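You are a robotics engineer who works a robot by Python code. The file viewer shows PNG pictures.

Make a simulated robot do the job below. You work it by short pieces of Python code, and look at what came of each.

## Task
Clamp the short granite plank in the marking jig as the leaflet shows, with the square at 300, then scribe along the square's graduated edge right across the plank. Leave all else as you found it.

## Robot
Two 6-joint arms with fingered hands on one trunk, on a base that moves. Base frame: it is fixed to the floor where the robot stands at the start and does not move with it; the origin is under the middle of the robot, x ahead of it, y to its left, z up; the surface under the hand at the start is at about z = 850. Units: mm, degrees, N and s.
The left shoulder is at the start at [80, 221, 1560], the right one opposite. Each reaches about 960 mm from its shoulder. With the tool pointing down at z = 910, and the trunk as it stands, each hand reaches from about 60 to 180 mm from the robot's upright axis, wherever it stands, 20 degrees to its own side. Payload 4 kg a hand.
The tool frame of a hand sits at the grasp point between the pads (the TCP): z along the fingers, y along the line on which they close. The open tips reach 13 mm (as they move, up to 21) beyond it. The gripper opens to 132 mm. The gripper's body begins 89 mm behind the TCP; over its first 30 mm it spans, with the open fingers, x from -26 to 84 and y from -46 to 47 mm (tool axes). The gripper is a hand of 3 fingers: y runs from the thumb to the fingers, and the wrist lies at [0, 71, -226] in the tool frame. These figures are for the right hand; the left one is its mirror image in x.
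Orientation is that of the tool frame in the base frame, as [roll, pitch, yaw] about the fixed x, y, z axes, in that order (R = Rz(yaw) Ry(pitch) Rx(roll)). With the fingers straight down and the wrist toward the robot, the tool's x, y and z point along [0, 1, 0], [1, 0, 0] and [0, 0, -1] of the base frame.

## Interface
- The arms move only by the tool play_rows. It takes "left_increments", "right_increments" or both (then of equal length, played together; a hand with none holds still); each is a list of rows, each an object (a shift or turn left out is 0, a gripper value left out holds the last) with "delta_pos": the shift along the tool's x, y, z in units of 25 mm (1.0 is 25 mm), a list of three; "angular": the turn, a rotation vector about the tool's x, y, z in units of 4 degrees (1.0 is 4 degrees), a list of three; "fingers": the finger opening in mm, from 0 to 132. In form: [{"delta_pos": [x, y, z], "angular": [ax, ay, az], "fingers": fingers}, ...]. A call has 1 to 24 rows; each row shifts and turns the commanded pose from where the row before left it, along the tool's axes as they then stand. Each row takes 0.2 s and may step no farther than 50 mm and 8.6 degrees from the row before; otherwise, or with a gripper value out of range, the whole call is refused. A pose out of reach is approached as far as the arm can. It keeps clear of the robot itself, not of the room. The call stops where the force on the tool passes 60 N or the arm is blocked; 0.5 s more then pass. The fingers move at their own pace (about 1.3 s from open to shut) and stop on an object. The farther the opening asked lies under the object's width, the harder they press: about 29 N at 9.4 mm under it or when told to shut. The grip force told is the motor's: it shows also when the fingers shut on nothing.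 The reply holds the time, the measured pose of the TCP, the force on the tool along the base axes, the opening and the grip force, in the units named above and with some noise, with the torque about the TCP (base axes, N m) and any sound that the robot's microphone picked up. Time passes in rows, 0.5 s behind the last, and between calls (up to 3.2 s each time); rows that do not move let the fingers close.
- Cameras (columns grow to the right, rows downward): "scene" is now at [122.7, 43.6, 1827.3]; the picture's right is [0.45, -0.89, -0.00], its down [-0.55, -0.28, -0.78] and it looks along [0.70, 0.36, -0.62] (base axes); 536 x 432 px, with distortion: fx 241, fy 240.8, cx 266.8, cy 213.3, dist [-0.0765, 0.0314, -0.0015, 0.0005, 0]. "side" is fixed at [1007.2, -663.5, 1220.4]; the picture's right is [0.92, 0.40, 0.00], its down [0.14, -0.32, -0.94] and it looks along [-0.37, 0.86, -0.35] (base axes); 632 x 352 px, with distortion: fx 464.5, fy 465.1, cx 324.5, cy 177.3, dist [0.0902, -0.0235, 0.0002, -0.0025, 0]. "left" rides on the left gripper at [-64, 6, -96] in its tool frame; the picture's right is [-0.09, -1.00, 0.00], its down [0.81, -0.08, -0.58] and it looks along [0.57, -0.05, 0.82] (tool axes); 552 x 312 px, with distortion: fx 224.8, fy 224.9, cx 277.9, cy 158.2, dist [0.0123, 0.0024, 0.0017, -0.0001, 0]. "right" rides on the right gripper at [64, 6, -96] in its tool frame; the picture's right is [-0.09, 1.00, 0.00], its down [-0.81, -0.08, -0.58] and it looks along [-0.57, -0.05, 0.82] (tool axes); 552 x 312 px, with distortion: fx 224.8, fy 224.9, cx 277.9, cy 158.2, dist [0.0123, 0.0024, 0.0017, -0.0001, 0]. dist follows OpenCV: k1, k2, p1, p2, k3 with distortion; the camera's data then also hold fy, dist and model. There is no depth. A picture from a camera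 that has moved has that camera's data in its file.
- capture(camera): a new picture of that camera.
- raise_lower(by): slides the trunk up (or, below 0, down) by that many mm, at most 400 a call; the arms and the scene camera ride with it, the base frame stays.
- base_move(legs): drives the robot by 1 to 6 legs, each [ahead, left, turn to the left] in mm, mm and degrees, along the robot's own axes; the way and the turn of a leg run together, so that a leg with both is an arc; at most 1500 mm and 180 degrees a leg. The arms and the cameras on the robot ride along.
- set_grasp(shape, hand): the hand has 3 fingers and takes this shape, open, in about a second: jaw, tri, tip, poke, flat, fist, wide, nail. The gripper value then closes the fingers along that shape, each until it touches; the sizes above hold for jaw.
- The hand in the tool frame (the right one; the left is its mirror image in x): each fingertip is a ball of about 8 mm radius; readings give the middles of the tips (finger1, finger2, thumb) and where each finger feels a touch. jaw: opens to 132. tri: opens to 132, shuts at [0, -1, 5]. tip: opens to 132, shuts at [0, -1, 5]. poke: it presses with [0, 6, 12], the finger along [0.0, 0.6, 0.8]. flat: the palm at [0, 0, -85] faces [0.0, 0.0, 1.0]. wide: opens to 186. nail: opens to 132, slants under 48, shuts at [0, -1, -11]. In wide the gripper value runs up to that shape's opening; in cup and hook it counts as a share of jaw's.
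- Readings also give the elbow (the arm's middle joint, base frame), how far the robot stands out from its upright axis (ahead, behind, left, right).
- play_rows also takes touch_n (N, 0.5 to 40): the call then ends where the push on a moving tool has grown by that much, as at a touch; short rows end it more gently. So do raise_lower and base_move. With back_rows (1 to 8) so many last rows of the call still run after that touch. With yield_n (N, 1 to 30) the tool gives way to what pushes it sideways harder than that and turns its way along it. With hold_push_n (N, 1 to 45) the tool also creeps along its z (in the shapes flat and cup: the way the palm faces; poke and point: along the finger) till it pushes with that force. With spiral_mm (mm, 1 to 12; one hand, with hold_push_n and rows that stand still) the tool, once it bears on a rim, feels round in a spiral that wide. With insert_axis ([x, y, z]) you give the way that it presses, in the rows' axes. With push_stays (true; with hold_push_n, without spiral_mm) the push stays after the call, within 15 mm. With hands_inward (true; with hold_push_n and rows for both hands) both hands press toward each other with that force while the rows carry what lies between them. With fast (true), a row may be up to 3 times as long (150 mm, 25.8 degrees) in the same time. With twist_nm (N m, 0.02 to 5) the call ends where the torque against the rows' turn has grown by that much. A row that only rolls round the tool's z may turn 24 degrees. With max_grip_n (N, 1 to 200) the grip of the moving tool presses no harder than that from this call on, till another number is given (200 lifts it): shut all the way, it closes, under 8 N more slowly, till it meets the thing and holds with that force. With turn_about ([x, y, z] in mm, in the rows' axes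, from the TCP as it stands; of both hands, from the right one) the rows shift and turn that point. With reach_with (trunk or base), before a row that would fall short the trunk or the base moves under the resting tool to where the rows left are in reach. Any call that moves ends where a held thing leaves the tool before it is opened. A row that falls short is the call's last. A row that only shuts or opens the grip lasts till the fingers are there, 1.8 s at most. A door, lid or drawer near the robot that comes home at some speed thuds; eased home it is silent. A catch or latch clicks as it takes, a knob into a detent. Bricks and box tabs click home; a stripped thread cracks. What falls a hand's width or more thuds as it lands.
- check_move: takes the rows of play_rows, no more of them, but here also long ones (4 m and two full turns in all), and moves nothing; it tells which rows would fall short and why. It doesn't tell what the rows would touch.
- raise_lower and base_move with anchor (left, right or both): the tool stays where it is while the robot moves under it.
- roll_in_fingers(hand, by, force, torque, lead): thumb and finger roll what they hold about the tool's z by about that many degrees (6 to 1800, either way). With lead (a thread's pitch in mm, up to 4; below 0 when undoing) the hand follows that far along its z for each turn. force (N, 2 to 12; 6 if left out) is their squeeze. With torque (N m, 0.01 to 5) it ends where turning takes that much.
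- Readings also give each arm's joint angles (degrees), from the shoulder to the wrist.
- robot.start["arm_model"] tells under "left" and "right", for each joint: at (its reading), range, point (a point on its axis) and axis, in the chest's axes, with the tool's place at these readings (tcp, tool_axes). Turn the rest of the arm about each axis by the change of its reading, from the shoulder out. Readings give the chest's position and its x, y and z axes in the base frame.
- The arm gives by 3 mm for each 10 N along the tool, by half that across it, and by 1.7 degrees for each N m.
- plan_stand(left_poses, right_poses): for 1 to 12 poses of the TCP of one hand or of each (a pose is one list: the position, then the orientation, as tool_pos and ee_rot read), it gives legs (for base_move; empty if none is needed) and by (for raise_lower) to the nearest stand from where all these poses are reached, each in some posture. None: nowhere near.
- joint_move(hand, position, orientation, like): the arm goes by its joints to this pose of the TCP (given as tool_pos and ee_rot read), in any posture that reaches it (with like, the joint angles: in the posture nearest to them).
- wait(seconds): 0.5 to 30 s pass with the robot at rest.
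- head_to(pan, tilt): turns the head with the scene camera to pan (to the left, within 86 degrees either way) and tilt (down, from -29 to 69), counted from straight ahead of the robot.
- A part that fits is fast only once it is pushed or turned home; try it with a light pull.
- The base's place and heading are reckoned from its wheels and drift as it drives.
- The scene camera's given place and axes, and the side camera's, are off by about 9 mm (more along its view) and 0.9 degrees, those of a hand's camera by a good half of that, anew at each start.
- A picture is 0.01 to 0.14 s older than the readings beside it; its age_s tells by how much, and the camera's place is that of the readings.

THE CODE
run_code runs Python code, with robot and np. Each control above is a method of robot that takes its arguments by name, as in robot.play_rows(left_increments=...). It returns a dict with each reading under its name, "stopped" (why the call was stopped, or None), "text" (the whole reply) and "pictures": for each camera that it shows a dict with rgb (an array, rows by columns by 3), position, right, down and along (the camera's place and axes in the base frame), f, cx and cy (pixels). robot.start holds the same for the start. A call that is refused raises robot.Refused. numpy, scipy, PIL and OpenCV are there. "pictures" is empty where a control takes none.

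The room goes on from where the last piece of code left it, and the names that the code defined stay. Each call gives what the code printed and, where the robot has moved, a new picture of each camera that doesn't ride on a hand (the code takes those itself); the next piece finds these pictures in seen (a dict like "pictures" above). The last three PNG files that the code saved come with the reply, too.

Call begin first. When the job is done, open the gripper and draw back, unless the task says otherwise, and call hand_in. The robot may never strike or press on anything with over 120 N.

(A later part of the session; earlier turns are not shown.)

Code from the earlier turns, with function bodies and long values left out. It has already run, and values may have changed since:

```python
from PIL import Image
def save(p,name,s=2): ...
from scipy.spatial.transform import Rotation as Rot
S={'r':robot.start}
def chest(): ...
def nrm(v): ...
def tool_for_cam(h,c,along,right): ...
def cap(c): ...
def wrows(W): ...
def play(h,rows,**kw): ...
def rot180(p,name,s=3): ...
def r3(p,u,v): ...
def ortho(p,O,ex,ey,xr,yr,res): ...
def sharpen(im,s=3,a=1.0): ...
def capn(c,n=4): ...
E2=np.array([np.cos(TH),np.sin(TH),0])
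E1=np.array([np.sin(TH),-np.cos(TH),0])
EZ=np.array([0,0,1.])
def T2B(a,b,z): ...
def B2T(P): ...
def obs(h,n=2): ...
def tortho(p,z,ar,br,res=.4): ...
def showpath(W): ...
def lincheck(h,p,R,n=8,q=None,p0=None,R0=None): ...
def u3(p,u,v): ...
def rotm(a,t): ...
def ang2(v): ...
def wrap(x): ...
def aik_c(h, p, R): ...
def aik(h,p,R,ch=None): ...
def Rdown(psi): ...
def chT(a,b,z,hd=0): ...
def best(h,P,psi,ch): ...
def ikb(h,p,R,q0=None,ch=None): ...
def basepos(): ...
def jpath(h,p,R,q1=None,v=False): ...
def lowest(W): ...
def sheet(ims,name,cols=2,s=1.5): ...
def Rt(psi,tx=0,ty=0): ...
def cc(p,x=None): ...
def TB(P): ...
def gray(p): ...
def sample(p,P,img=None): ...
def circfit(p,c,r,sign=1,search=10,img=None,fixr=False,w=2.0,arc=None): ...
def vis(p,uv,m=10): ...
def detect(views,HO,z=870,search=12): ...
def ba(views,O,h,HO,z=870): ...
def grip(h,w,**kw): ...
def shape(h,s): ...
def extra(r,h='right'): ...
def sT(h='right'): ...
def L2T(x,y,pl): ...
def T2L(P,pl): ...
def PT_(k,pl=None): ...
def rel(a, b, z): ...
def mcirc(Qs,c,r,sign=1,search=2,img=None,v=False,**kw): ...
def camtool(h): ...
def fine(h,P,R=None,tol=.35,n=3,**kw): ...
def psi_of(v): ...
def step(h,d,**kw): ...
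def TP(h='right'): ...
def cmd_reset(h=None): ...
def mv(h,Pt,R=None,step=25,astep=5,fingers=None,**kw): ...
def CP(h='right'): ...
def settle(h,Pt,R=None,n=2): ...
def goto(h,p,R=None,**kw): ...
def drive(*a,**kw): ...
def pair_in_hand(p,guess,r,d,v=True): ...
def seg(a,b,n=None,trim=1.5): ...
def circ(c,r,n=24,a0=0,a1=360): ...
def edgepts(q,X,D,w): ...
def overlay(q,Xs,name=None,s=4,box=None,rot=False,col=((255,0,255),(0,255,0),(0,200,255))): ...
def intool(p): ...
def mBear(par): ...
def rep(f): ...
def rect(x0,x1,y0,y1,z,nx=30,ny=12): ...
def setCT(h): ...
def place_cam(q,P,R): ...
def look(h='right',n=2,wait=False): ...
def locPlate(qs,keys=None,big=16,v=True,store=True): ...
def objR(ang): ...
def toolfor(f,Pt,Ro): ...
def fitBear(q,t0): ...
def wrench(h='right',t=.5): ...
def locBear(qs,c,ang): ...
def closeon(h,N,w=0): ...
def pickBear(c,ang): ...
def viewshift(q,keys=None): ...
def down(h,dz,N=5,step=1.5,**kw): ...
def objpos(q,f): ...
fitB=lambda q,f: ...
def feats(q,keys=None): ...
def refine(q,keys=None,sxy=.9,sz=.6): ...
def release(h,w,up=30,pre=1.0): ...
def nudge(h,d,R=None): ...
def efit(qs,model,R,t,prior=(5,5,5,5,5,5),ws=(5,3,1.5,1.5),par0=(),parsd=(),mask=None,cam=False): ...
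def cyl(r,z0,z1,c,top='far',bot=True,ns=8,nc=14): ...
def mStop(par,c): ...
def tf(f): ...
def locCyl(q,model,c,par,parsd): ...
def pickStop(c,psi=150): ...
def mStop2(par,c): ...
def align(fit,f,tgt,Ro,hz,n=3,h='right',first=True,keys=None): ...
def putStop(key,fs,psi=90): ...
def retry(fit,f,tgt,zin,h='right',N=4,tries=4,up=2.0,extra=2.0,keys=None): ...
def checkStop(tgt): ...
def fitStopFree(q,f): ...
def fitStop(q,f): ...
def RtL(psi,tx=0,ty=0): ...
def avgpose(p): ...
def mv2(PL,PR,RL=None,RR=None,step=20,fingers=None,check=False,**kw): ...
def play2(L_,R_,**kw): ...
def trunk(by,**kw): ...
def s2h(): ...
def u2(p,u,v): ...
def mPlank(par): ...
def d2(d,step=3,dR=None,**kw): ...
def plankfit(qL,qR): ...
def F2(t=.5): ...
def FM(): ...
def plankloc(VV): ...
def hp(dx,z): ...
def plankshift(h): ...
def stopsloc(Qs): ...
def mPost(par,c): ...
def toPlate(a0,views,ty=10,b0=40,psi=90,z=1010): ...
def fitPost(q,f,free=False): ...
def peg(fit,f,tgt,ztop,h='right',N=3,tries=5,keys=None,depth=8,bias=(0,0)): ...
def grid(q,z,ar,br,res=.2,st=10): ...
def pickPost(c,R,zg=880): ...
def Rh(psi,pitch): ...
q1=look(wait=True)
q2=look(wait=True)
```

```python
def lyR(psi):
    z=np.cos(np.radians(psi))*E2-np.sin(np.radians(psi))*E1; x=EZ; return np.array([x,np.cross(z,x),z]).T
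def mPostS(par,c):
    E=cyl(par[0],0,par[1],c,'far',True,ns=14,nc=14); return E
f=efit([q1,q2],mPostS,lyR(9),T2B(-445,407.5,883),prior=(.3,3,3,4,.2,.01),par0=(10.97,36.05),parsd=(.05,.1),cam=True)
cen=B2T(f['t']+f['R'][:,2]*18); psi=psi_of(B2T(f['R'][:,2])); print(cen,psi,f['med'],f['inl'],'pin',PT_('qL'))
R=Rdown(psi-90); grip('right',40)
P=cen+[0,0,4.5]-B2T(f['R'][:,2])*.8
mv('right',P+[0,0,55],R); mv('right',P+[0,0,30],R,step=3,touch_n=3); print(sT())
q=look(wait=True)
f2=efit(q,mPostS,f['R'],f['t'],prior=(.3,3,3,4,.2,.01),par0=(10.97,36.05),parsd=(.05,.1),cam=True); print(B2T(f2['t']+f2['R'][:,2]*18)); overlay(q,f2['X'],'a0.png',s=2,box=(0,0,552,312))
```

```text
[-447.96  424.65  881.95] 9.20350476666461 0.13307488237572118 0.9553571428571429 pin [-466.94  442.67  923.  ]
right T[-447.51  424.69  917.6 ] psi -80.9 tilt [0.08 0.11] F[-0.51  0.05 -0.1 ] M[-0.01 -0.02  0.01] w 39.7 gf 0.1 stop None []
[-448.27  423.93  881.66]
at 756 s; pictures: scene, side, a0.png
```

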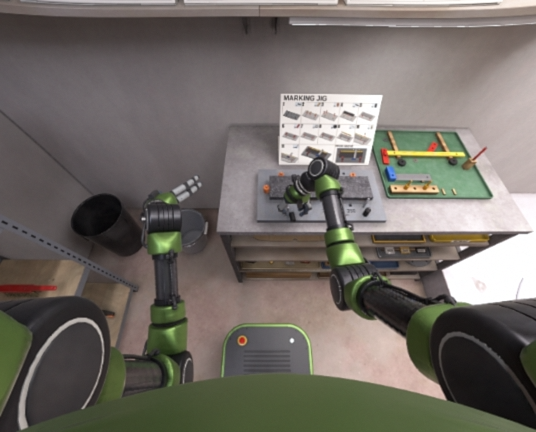

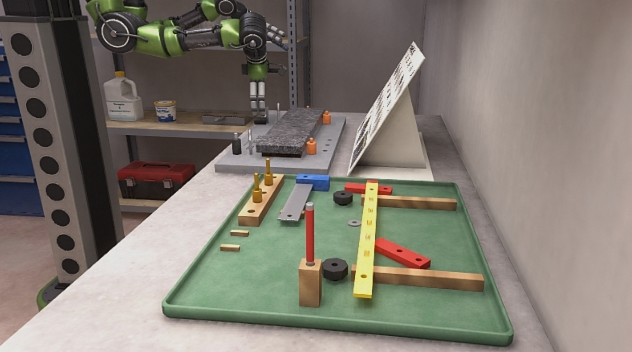

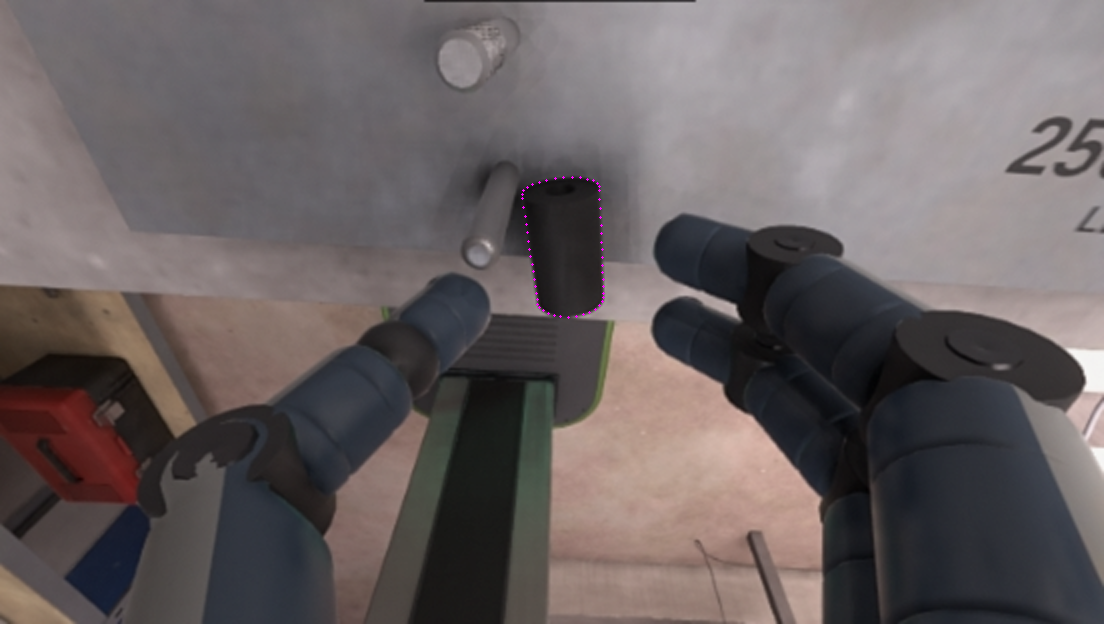

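```python
P=np.array([-447.9,423.7,886.3]); mv('right',P+[0,0,10],step=3,touch_n=3); r=mv('right',P,step=1.5,touch_n=2.5); print(sT())
grip('right',30); grip('right',25); closeon('right',10); print(S['r']['right_fingertips'])
q=look(); 
f=dict(R=q['tR'].T@f2['R'],t=q['tR'].T@(f2['t']-q['tp']))
def fitS(q,f,pr=(1.5,3,2,3,1.5,.01),ws=(4,2,1.5,1.5)): return efit(intool(q),mPostS,f['R'],f['t'],prior=pr,par0=(10.97,36.05),parsd=(.05,.1),cam=True,ws=ws)
def repS(f): print('cen',f['t']+f['R'][:,2]*18,'axis',np.degrees(f['R'][:,2]),round(f['med'],2),round(f['inl'],2),f['n'],'w',S['r']['right_grip_width'],S['r']['right_grip_force'])
fo=fitS(q,f,ws=(6,4,2,1.5)); repS(fo)
down('right',-8,N=0,step=2); q=look(wait=True); fo=fitS(q,fo); repS(fo); print(sT())
overlay(intool(q),fo['X'],'a0.png',s=5,box=(180,70,370,220))
```

```text
right T[-446.88  422.94  886.3 ] psi -80.9 tilt [-0.03  0.2 ] F[ 0.01 -0.32  0.5 ] M[ 0.05 -0.   -0.02] w 39.6 gf 0.0 stop None ['right_touch: [-, -, [0.0, -32.2, 14.8]]']
right T[-446.69  422.88  886.1 ] psi -80.9 tilt [0.07 0.21] F[-0.07 -0.02  0.6 ] M[-0.01  0.   -0.01] w 16.4 gf 10.0 stop None ['right_touch: [[10.9, 10.2, 5.9], [-11.1, 11.3, 6.0], [0.9, -9.7, 4.3]]']
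[[11.5, 16.5, 5.4], [-11.6, 16.7, 4.8], [0.1, -16.8, 4.1]]
cen [ 1.72 -0.33  4.29] axis [57.29 -0.28  0.68] 0.13 0.82 49 w 16.4 10.0
cen [ 1.86 -0.17  4.22] axis [57.29 -0.27  0.64] 0.09 0.81 47 w 16.4 9.1
right T[-445.91  423.07  895.9 ] psi -80.9 tilt [0.07 0.21] F[-0.38  0.25 -0.17] M[-0.03  0.01 -0.01] w 16.4 gf 9.1 stop None ['right_touch: [[11.5, 10.4, 5.4], [-12.6, 9.9, 5.0], [0.2, -9.1, 4.1]]']
at 766 s; pictures: scene, side, a0.png
```

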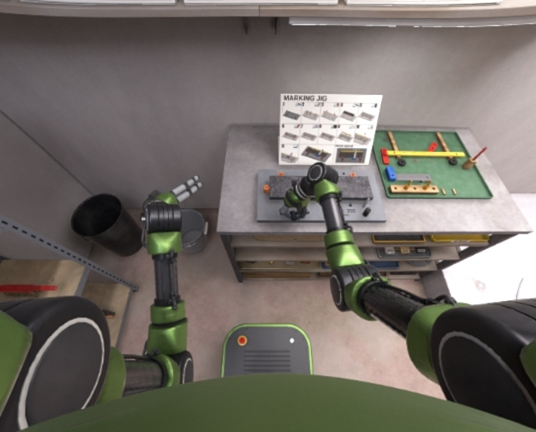

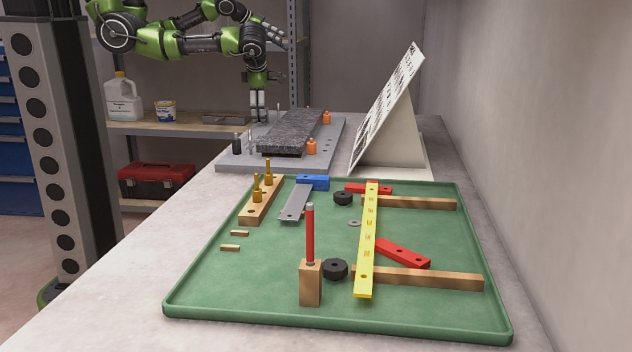

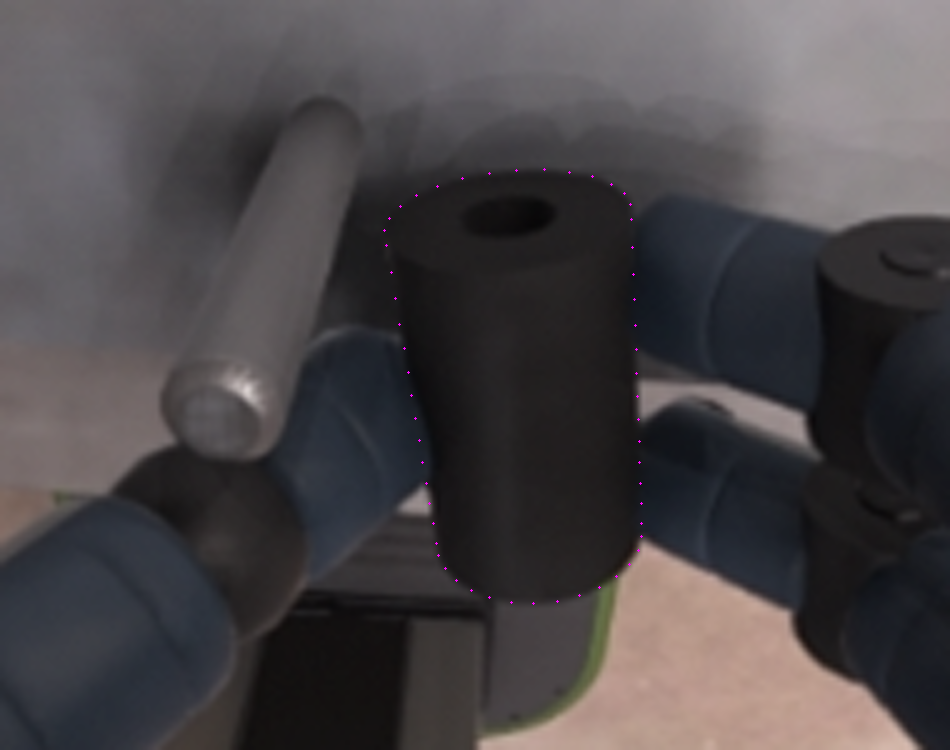

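```python
import inspect, time
import dis
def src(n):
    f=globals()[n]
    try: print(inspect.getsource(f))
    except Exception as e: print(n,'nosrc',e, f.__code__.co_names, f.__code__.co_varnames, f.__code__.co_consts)
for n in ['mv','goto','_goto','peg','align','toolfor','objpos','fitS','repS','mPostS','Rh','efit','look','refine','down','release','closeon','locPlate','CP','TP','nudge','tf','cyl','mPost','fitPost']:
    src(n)
```

```text
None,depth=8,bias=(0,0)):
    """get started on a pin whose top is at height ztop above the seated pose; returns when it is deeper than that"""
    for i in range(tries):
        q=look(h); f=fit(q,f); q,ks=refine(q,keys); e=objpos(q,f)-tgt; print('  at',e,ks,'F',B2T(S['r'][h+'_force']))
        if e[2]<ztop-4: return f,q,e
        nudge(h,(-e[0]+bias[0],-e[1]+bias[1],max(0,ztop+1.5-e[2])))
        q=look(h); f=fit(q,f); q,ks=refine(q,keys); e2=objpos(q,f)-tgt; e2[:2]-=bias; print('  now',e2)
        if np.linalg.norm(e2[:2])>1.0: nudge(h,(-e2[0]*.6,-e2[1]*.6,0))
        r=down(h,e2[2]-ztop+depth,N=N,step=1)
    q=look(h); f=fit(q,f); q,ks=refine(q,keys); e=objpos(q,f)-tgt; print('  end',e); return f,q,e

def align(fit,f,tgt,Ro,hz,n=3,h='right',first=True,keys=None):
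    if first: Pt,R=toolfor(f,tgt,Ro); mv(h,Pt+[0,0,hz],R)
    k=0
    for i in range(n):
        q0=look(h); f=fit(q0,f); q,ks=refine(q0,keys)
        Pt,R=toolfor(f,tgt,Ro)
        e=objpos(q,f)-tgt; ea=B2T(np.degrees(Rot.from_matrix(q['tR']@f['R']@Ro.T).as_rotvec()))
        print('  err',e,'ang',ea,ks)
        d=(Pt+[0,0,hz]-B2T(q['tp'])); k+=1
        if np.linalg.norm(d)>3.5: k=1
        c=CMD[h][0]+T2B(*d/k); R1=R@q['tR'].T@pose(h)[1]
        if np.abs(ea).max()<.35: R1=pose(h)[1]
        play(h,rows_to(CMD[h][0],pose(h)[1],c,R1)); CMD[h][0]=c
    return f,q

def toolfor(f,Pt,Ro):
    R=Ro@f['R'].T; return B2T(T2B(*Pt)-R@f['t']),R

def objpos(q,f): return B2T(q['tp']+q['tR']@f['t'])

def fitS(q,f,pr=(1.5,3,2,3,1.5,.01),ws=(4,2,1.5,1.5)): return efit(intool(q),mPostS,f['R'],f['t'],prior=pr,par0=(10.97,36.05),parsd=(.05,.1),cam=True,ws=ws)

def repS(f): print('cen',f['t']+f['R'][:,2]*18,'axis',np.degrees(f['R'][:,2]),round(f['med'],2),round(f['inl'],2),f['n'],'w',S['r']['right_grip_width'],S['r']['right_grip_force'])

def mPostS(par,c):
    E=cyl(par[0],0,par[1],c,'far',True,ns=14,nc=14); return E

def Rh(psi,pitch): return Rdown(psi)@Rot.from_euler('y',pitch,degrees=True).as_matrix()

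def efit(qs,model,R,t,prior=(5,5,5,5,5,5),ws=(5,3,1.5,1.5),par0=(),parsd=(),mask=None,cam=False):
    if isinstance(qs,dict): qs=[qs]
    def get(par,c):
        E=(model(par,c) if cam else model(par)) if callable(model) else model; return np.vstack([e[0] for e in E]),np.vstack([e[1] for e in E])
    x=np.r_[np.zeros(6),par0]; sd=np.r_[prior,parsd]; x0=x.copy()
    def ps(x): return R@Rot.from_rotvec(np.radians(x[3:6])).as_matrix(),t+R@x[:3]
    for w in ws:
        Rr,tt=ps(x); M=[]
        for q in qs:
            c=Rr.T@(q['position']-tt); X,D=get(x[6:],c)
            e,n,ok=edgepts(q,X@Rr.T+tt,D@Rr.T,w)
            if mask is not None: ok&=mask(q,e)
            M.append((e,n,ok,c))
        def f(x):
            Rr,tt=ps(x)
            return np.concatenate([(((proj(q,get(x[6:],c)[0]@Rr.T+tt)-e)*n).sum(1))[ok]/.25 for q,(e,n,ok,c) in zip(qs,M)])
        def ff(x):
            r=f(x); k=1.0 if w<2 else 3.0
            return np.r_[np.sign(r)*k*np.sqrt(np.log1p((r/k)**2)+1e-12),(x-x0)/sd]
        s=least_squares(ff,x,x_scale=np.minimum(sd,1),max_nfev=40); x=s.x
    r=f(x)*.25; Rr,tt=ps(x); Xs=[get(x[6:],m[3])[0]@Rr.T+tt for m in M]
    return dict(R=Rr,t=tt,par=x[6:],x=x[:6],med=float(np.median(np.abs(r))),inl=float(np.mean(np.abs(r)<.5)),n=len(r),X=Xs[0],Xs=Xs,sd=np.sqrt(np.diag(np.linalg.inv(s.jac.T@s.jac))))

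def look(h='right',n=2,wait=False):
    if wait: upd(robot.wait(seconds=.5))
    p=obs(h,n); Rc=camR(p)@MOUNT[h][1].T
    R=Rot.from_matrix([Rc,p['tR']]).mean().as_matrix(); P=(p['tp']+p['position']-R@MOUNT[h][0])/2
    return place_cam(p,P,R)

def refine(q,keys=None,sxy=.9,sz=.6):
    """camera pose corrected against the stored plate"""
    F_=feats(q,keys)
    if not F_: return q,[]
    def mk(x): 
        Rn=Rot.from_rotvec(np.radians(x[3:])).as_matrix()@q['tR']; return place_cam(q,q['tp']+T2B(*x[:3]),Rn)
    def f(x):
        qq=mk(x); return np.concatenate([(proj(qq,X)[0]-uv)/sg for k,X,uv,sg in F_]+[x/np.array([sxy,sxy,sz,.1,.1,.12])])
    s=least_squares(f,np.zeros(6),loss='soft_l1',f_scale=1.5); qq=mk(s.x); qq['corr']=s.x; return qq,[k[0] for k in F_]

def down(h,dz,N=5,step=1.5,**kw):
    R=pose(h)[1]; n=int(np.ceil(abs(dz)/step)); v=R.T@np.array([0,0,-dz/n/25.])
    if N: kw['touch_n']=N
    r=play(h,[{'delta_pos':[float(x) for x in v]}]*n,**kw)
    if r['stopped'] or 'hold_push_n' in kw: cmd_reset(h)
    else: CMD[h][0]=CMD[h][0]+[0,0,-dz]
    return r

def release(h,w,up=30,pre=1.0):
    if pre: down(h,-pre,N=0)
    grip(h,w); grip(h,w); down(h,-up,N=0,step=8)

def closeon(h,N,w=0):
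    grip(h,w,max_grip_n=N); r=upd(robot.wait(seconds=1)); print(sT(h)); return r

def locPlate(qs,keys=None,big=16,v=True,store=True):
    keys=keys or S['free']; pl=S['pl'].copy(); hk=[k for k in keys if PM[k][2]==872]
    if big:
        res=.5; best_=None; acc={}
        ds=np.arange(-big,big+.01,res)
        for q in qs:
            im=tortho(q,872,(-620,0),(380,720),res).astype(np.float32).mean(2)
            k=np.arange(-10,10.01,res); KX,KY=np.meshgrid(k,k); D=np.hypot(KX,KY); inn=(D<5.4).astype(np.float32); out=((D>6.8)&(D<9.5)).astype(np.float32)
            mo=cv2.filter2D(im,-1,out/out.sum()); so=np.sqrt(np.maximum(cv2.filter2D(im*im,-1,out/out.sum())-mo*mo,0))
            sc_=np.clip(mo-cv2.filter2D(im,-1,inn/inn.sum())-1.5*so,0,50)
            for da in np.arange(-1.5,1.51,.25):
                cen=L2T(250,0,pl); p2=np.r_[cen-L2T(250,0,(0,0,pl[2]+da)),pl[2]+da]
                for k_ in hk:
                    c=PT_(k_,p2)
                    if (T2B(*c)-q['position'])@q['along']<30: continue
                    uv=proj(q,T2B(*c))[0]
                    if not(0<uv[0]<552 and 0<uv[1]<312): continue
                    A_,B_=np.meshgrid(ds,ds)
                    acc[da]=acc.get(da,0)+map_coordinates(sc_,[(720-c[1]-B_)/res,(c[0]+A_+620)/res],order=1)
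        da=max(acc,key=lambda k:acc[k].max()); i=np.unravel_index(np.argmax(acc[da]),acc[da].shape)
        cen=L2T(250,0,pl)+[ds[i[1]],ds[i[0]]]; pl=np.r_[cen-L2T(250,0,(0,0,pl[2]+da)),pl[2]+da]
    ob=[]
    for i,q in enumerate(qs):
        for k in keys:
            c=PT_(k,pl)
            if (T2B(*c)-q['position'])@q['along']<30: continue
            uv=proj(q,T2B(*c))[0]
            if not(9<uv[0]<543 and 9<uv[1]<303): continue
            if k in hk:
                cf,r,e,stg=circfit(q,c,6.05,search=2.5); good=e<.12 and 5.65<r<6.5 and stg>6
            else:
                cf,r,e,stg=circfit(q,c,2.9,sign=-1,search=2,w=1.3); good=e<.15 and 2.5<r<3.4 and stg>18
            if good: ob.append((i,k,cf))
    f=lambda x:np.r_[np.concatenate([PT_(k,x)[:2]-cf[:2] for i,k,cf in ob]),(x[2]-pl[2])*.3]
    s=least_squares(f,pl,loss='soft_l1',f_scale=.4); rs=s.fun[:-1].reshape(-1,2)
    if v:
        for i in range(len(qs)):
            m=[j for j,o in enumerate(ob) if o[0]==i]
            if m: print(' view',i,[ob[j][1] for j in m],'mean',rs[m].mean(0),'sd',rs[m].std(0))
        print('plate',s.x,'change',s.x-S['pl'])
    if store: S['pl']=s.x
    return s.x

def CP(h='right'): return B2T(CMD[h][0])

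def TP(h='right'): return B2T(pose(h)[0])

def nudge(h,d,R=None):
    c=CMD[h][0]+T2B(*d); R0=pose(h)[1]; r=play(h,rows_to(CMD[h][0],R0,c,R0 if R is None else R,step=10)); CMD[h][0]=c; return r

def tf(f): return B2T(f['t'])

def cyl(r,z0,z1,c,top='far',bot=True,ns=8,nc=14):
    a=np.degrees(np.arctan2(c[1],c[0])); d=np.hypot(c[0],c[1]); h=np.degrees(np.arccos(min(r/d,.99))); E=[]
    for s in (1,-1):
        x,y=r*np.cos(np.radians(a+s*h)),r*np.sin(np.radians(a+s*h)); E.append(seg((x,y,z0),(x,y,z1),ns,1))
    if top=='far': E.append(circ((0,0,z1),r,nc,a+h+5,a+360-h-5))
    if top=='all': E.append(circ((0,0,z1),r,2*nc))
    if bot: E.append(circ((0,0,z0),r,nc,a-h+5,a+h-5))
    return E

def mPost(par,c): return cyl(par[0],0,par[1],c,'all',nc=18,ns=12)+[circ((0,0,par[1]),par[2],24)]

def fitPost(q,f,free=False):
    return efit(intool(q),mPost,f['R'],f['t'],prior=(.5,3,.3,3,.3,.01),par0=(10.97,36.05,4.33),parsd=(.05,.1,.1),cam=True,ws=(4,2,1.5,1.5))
at 766 s; pictures: none, as the robot has not moved
```

```python
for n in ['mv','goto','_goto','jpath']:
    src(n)
q=look(wait=True); fo=fitS(q,fo); repS(fo); print(sT(), S['r']['right_joint angles'], S['r']['right_fingertips'])
save(q,'a.png')
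```

```text
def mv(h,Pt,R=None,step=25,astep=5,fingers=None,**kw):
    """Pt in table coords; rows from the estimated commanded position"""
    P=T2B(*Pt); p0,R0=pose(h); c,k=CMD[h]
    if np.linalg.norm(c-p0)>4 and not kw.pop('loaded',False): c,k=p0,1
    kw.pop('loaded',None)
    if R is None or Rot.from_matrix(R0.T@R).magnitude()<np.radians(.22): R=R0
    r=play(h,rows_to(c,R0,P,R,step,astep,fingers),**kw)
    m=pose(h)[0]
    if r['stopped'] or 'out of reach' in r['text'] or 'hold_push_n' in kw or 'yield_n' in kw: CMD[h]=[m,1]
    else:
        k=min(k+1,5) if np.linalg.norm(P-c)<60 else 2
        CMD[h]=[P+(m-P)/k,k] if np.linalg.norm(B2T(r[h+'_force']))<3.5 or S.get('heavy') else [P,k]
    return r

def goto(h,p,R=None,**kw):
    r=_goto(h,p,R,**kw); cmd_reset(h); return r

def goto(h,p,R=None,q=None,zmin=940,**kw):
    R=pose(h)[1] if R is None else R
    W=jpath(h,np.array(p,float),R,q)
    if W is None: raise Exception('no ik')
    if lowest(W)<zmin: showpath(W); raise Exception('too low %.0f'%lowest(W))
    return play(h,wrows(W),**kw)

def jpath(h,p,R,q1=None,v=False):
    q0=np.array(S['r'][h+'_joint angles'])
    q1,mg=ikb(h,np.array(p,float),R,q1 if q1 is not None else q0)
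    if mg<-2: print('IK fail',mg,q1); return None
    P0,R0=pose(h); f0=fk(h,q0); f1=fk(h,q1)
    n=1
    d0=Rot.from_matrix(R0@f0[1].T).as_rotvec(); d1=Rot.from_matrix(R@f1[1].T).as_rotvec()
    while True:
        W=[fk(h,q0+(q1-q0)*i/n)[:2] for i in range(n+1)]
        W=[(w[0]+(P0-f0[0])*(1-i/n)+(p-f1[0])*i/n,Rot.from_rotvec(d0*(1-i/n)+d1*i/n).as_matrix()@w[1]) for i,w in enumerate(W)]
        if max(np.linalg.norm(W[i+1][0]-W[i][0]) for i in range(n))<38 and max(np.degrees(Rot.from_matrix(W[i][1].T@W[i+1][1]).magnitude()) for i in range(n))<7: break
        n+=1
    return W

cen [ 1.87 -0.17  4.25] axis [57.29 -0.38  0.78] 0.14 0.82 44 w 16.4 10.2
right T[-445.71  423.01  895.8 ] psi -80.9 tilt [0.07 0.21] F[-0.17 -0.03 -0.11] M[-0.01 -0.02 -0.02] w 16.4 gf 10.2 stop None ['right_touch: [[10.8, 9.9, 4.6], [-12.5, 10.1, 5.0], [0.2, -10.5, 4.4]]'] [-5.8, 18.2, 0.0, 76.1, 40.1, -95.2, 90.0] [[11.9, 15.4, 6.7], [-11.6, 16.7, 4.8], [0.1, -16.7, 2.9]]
at 766 s; pictures: scene, side, a.png
```

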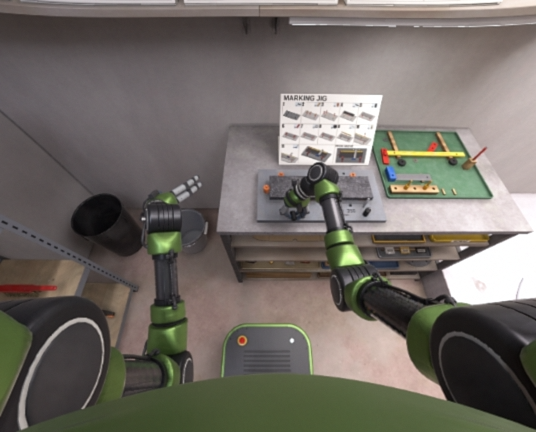

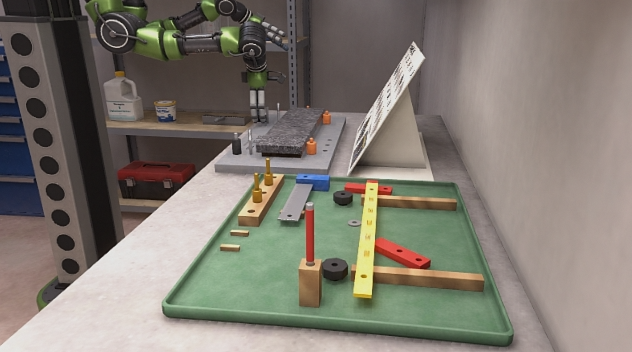

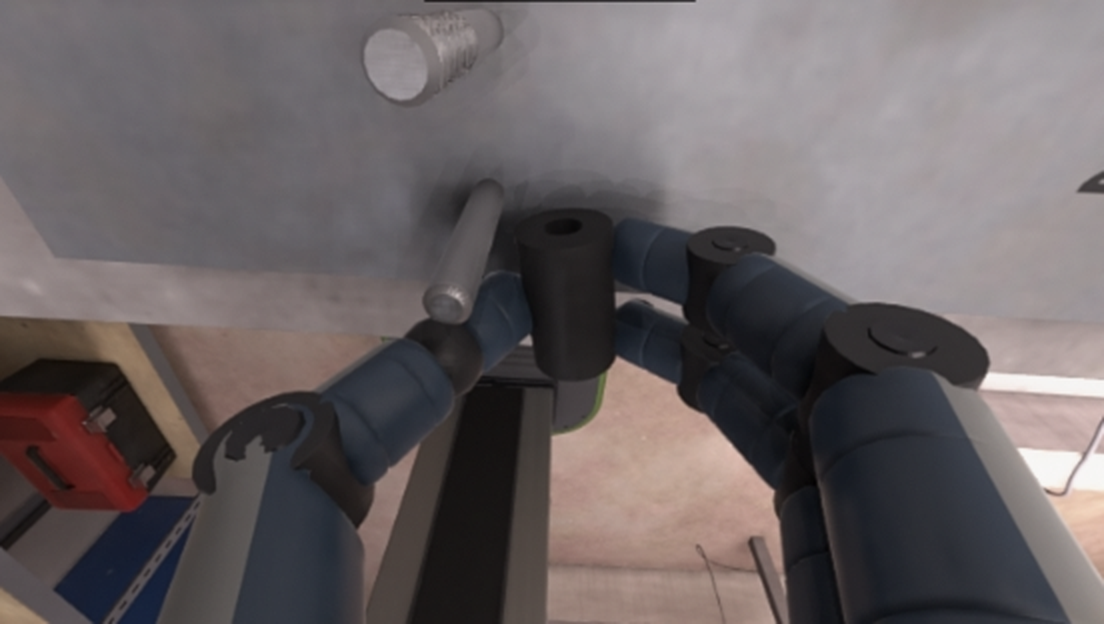

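```python
cmd_reset()
P=TP()
mv('right',P+[5,-2,10],step=5); print(sT())
mv('right',P+[8,-4,85],step=12); print(sT())
q=look(); fo=fitS(q,fo); repS(fo)
tq=PT_('qL'); print(tq)
for pit in (0,30,45,60,75,90):
    print(pit,ikb('right',T2B(tq[0],tq[1]-20,985),Rh(-90,pit)))
save(q,'a.png')
```

```text
right T[-440.73  421.53  904.1 ] psi -80.9 tilt [-0.03  0.2 ] F[ 0.16 -0.15 -0.7 ] M[-0.02 -0.02  0.02] w 15.9 gf 9.8 stop None ['right_touch: [[10.1, 9.2, 4.9], [-12.3, 10.1, 4.8], [-0.5, -10.5, 4.1]]']
right T[-440.32  418.7   979.6 ] psi -80.9 tilt [0.07 0.21] F[0.12 0.07 0.2 ] M[ 0.03 -0.01  0.  ] w 15.9 gf 10.2 stop None ['right_touch: [[10.4, 9.3, 5.7], [-12.8, 9.8, 4.6], [0.0, -11.8, 4.0]]']
cen [ 1.73 -0.71  4.45] axis [57.29 -0.46  0.03] 0.12 0.9 50 w 15.9 10.2
[-466.94  442.67  923.  ]
0 (array([ -8.13,  18.91,   0.  ,  89.65,  40.14, -99.19, 108.15]), 15.81066241871082)
30 (array([-10.5 ,   1.28,   0.  , 107.55,  35.55, -75.45,  90.75]), 27.453265486550777)
45 (array([-11.93,  -6.57,   0.  , 109.83,  37.27, -58.73,  78.21]), 25.166104667084596)
60 (array([-13.32, -12.29,   0.  , 107.37,  46.25, -40.94,  59.18]), 27.634655538554)
75 (array([-14.37, -14.75,   0.  , 100.35,  73.28, -27.34,  22.75]), 34.65223391511603)
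90 (array([-14.77, -13.45,   0.  ,  89.15, 117.4 , -28.77, -30.63]), 45.85206868197855)
at 769 s; pictures: scene, side, a.png
```

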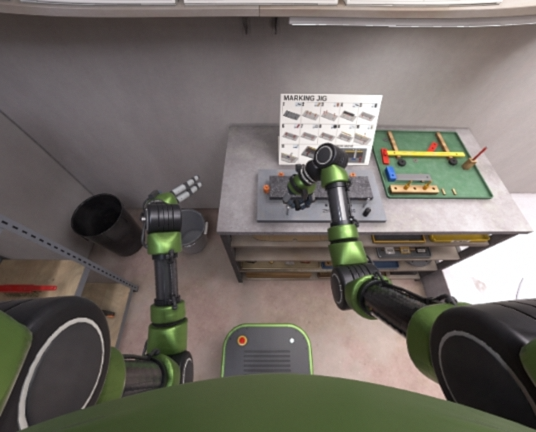

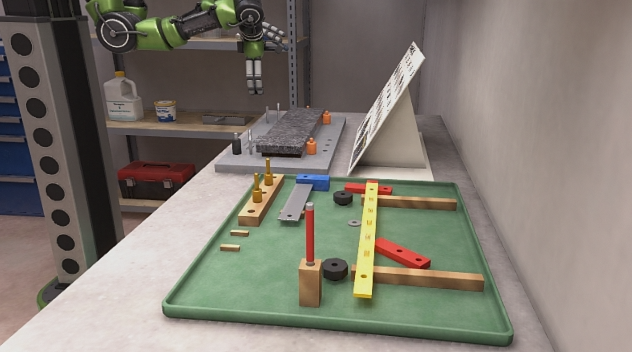

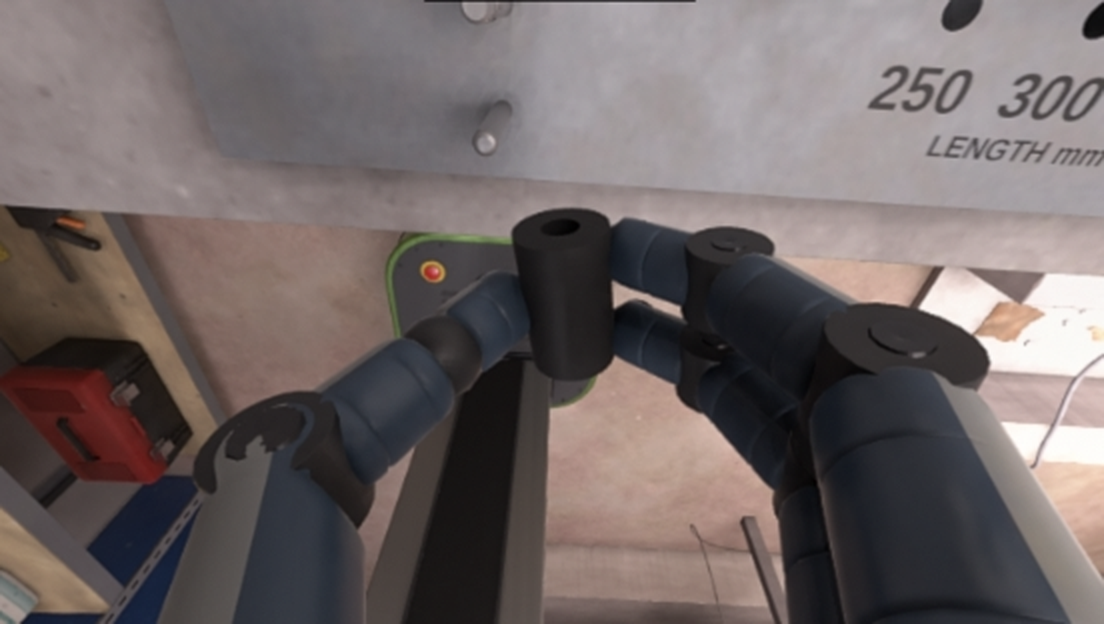

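```python
for pit in (30,60,75,90):
    goto('right',T2B(tq[0]+5,tq[1]-18,982),Rh(-90,pit),zmin=930); print(sT())
    if not 14<S['r']['right_grip_width']<18: break
q=look(wait=True); fo=fitS(q,fo); repS(fo); print(S['r']['right_joint angles'])
save(q,'a.png')
```

```text
right T[-461.77  424.43  981.9 ] psi -90.1 tilt [-0.05 28.47] F[0.74 0.72 0.8 ] M[ 0.   -0.03 -0.02] w 15.9 gf 10.7 stop None ['right_touch: [[10.1, 9.2, 4.3], [-11.3, 10.0, 4.8], [0.2, -10.8, 4.0]]']
right T[-460.42  425.49  981.4 ] psi -89.9 tilt [-0.05 49.77] F[-0.23 -0.77  0.1 ] M[0.03 0.02 0.04] w 16.0 gf 10.1 stop None ['right_touch: [[11.6, 9.1, 5.5], [-11.0, 8.4, 5.2], [0.0, -10.9, 4.4]]']
right T[-461.83  425.28  981.5 ] psi -90.2 tilt [ 0.18 55.29] F[0.32 0.01 0.  ] M[ 0.04 -0.03  0.02] w 16.0 gf 9.6 stop None ['right_touch: [[12.0, 8.7, 5.5], [-10.6, 9.0, 4.8], [-0.3, -10.7, 3.9]]']
right T[-462.16  424.54  984.8 ] psi -89.8 tilt [-0.2 57.3] F[-0.67 -0.85  0.2 ] M[ 0.    0.04 -0.01] w 16.0 gf 9.7 stop None ['right_touch: [[11.5, 8.9, 4.5], [-12.1, 9.3, 5.6], [-0.8, -10.7, 3.8]]']
cen [ 1.78 -1.05  4.52] axis [57.3   0.05  0.07] 0.09 0.83 48 w 16.0 9.8
[-13.9, -14.0, 0.0, 89.8, 116.8, -29.7, -29.8]
at 775 s; pictures: scene, side, a.png
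```

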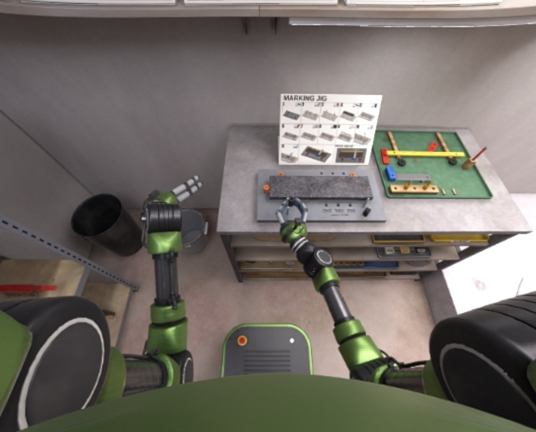

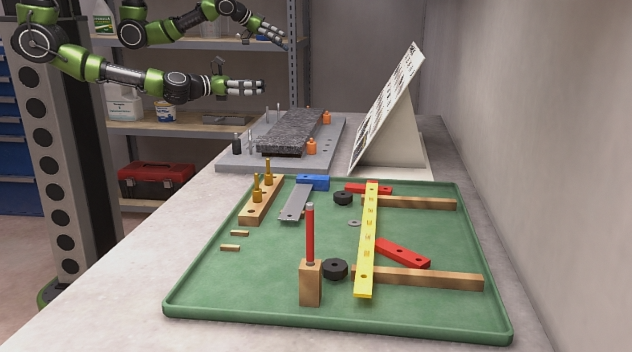

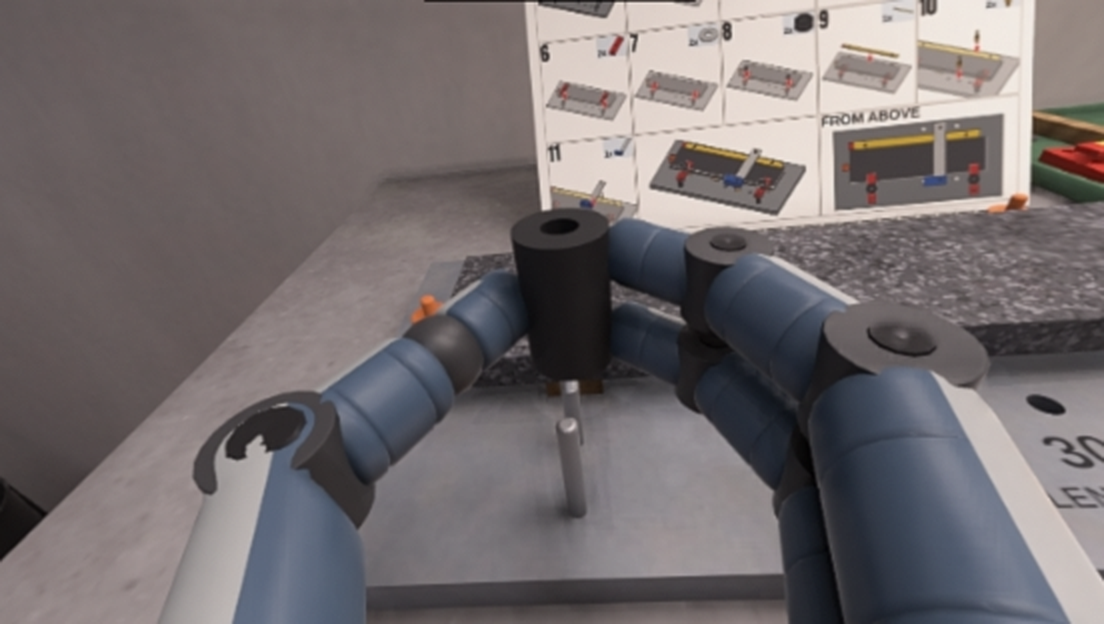

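```python
def mPin(par,c): return cyl(par[0],0,par[1],c,None,True,ns=20,nc=8)
def pinfit(q,c,r=3.85,hh=44):
    f=efit(q,mPin,objR(0),T2B(c[0],c[1],872),prior=(2,2,.2,.05,.05,.01),ws=(4,2.5,1.5,1.5),par0=(r,hh),parsd=(.2,.01),cam=True); print('pin',tf(f),f['par'],round(f['med'],2),round(f['inl'],2)); return f
tg=np.array([tq[0],tq[1],872.])
fp=pinfit(q,tg); print('obj',objpos(q,fo))
e=objpos(q,fo)-tg
mv('right',TP()-e+[0,0,51+12]); q=look(wait=True); fo=fitS(q,fo); repS(fo); fp=pinfit(q,tg); print('obj',objpos(q,fo), sT())
overlay(q,[fp['X'],fo['X']@q['tR'].T+q['tp'],T2B(*tq)[None]],'a.png',s=5)
```

```text
pin [-468.36  442.6   872.  ] [ 3.74 44.  ] 0.11 0.96
obj [-462.86  428.89  967.82]
cen [ 1.79 -1.04  4.46] axis [57.3  -0.07  0.03] 0.12 0.79 52 w 16.0 9.8
pin [-468.01  441.53  871.99] [ 3.84 44.  ] 0.11 0.98
obj [-467.82  441.99  934.88] right T[-466.53  437.94  951.8 ] psi -89.8 tilt [-0.2 57.3] F[-0.18 -0.27 -0.03] M[-0.    0.02 -0.02] w 16.0 gf 9.8 stop None ['right_touch: [[12.4, 9.5, 4.5], [-9.6, 9.2, 4.8], [0.3, -10.8, 5.2]]']
at 777 s; pictures: scene, side, a.png
```

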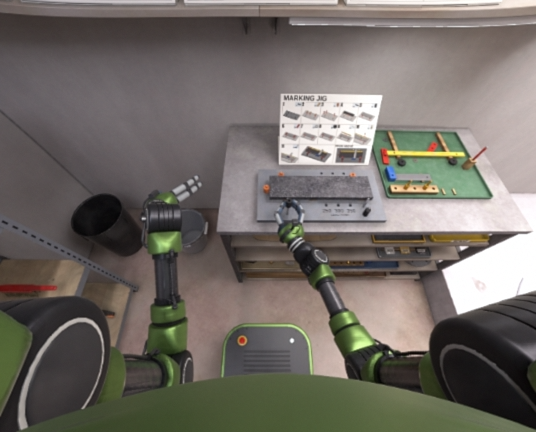

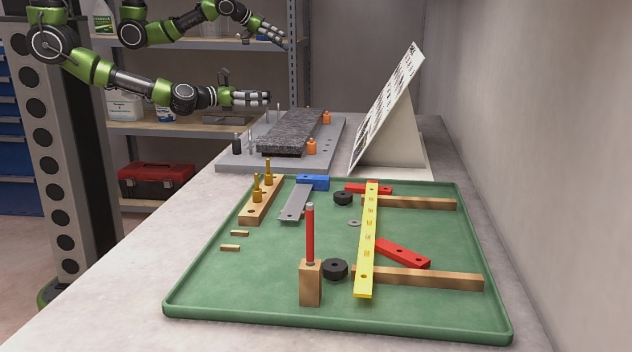

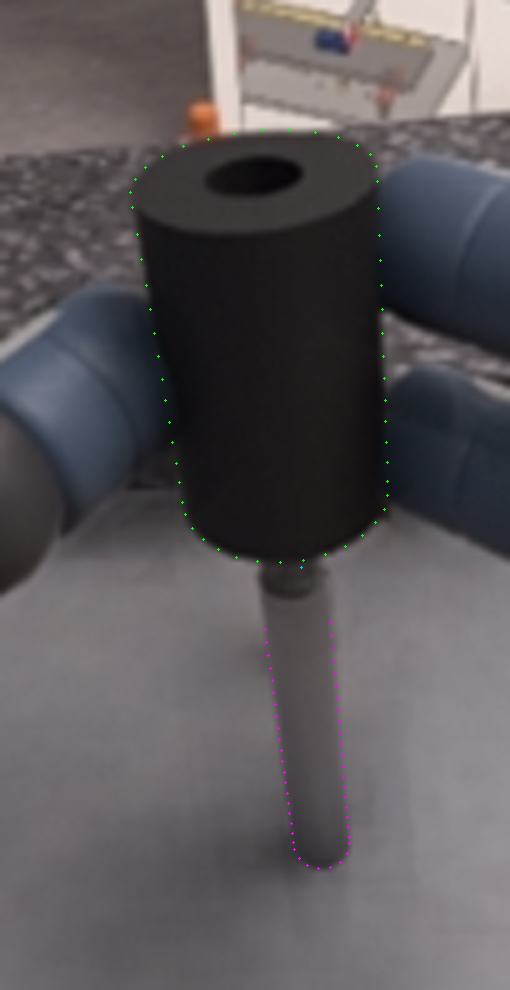

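```python
down('right',9,N=3,step=2); print(sT())
r=down('right',14,N=3,step=1); print(sT())
q=look(wait=True); fo=fitS(q,fo); repS(fo); fp=pinfit(q,tg,hh=25); print('obj',objpos(q,fo), sT())
overlay(q,[fp['X'],fo['X']@q['tR'].T+q['tp'],T2B(*tq)[None]],'a.png',s=5)
```

```text
right T[-466.7   436.32  940.6 ] psi -89.8 tilt [-0.2 57.3] F[ 0.49  0.59 -0.1 ] M[ 0.03  0.02 -0.03] w 16.0 gf 10.4 stop None ['right_touch: [[11.8, 8.5, 4.9], [-11.7, 9.5, 5.1], [0.2, -11.1, 3.8]]']
right T[-466.26  438.48  927.4 ] psi -89.8 tilt [-0.2 57.3] F[ 0.13 -0.25 -0.2 ] M[ 0.01 -0.   -0.02] w 16.0 gf 10.3 stop None ['right_touch: [[11.4, 8.3, 5.4], [-11.8, 8.9, 4.7], [0.1, -10.8, 3.9]]']
cen [ 1.83 -0.99  4.36] axis [57.3   0.06 -0.2 ] 0.12 0.83 52 w 16.0 10.0
pin [-467.8   441.95  872.  ] [ 3.92 25.  ] 0.0 1.0
obj [-467.76  442.62  910.42] right T[-466.39  438.42  927.2 ] psi -89.8 tilt [-0.2 57.3] F[-0.25  0.11 -0.18] M[ 0.01 -0.01  0.  ] w 16.0 gf 10.0 stop None ['right_touch: [[11.4, 9.1, 4.7], [-12.2, 8.6, 4.8], [-0.3, -10.7, 3.4]]']
at 782 s; pictures: scene, side, a.png
```

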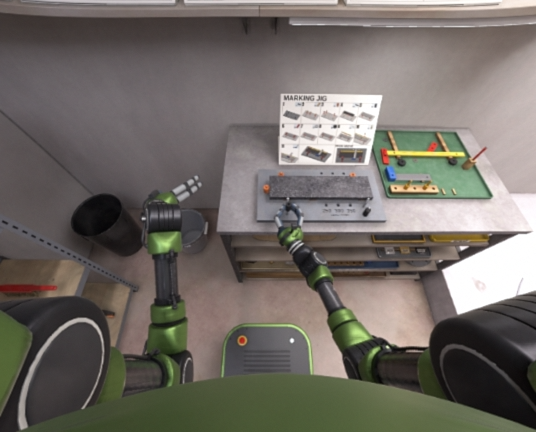

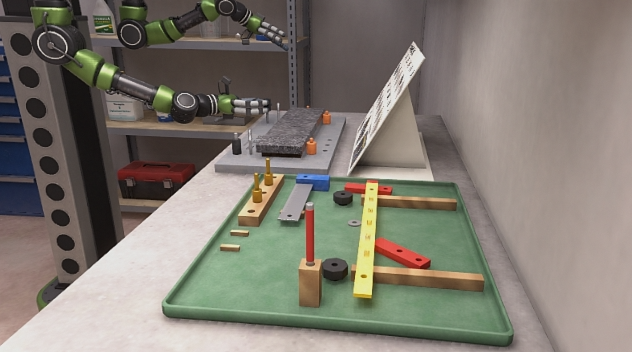

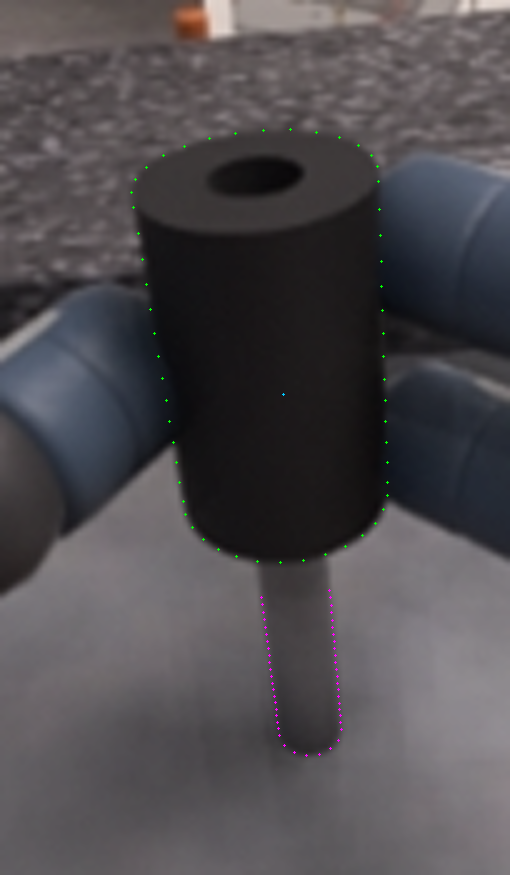

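```python
r=down('right',28,N=3,step=2); print(sT())
q=look(); fo=fitS(q,fo); print('obj',objpos(q,fo))
if not r['stopped']:
    r=down('right',5,N=2,step=1); print(sT()); q=look(); fo=fitS(q,fo); print('obj',objpos(q,fo))
save(q,'a.png')
```

```text
right T[-466.87  437.51  900.1 ] psi -89.8 tilt [-0.2 57.3] F[ 0.05 -0.54  1.  ] M[ 0.02 -0.01  0.01] w 16.0 gf 9.9 stop None ['right_touch: [[12.3, 9.1, 5.5], [-12.8, 8.9, 4.6], [-0.4, -11.0, 3.8]]']
obj [-468.42  441.64  883.35]
right T[-467.38  437.88  894.4 ] psi -89.8 tilt [-0.2 57.3] F[ 0.42  0.71 -0.2 ] M[ 0.02 -0.04 -0.01] w 16.0 gf 10.2 stop None ['right_touch: [[12.5, 9.4, 5.6], [-12.3, 9.2, 5.1], [-0.4, -10.3, 4.1]]']
obj [-468.42  441.56  877.88]
at 786 s; pictures: scene, side, a.png
```

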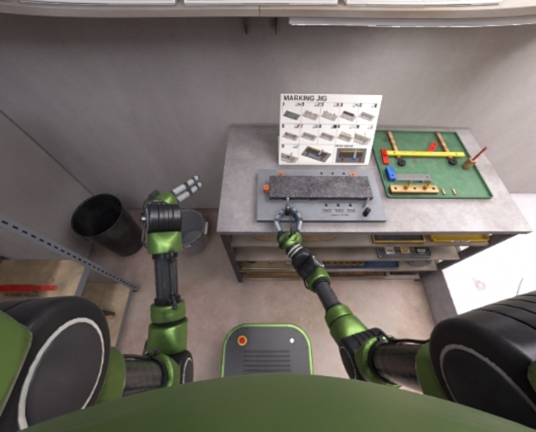

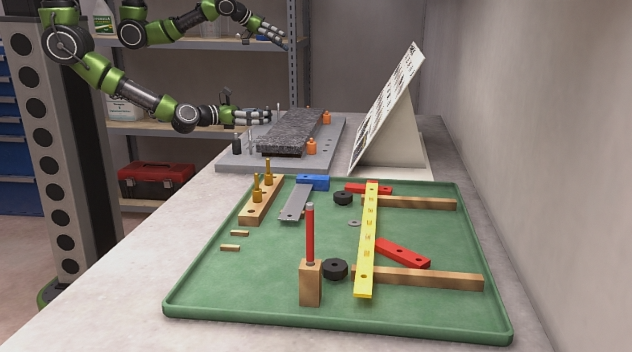

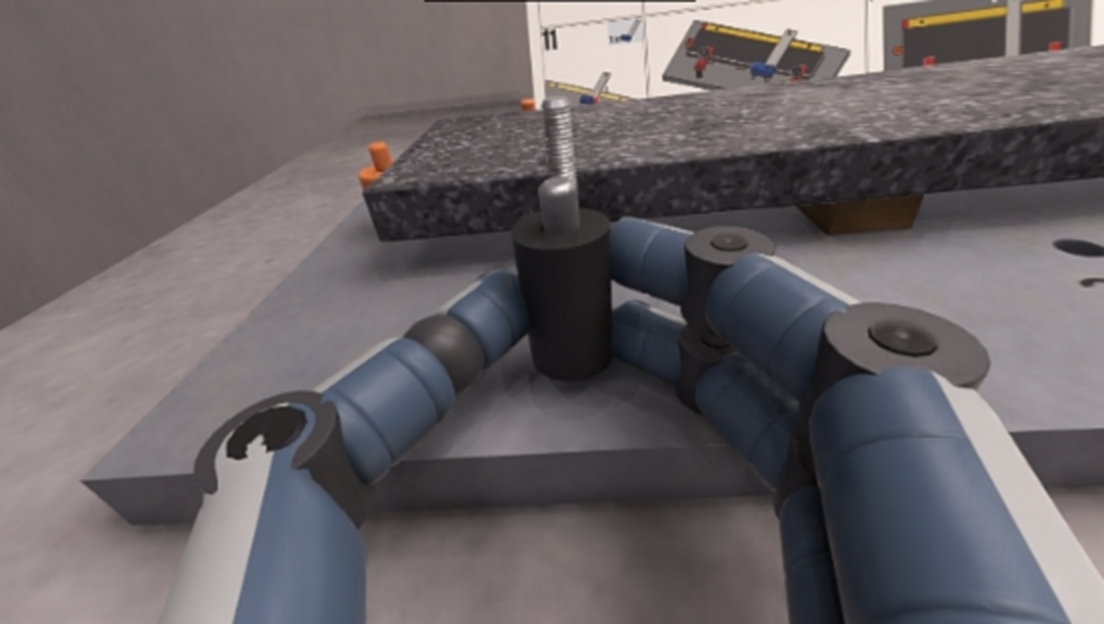

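```python
down('right',-1,N=0)
r=grip('right',30); print(r['text'][-300:]); r=grip('right',45); print(sT())
nudge('right',(0,-25,10)); q=look(); save(q,'a.png')
mv('right',TP()+[0,-10,80],step=20); print(sT())
for pit in (60,30):
    goto('right',T2B(tq[0]+5,tq[1]-18,1000),Rh(-90,pit),zmin=930)
print(sT(), S['r']['right_joint angles'])
q=look(wait=True); save(q,'b.png')
```

```text
0.0, -30.0]
trunk travel left (down, up): [-731.0, 109.0]
robot x, y, heading: [-292.2, 483.1, 16.5]
stands out: [598.0, 290.0, 374.0, 308.0]
chest position: [-291.3, 484.3, 1478.7]
chest axes: [[0.9592, 0.2829, -0.0014], [-0.2829, 0.9592, -0.0002], [0.0013, 0.0006, 1.0]]
head pan, tilt: [0.0, 60.0]
right T[-467.32  437.75  895.9 ] psi -89.8 tilt [-0.2 57.3] F[ 0.04 -0.2  -0.08] M[-0.   -0.01 -0.01] w 44.8 gf 0.1 stop None []
right T[-469.81  401.15  983.  ] psi -89.9 tilt [-0.1 57.3] F[ 0.41 -0.02  0.  ] M[-0.   -0.01  0.01] w 45.3 gf 0.0 stop None []
right T[-462.06  425.56 1000.3 ] psi -89.6 tilt [-0.35 28.91] F[-0.16  0.88 -0.3 ] M[-0.01 -0.04 -0.02] w 45.3 gf 0.0 stop None [] [-9.8, 1.4, 0.0, 110.3, 35.8, -78.0, 91.4]
at 796 s; pictures: scene, side, a.png, b.png
```

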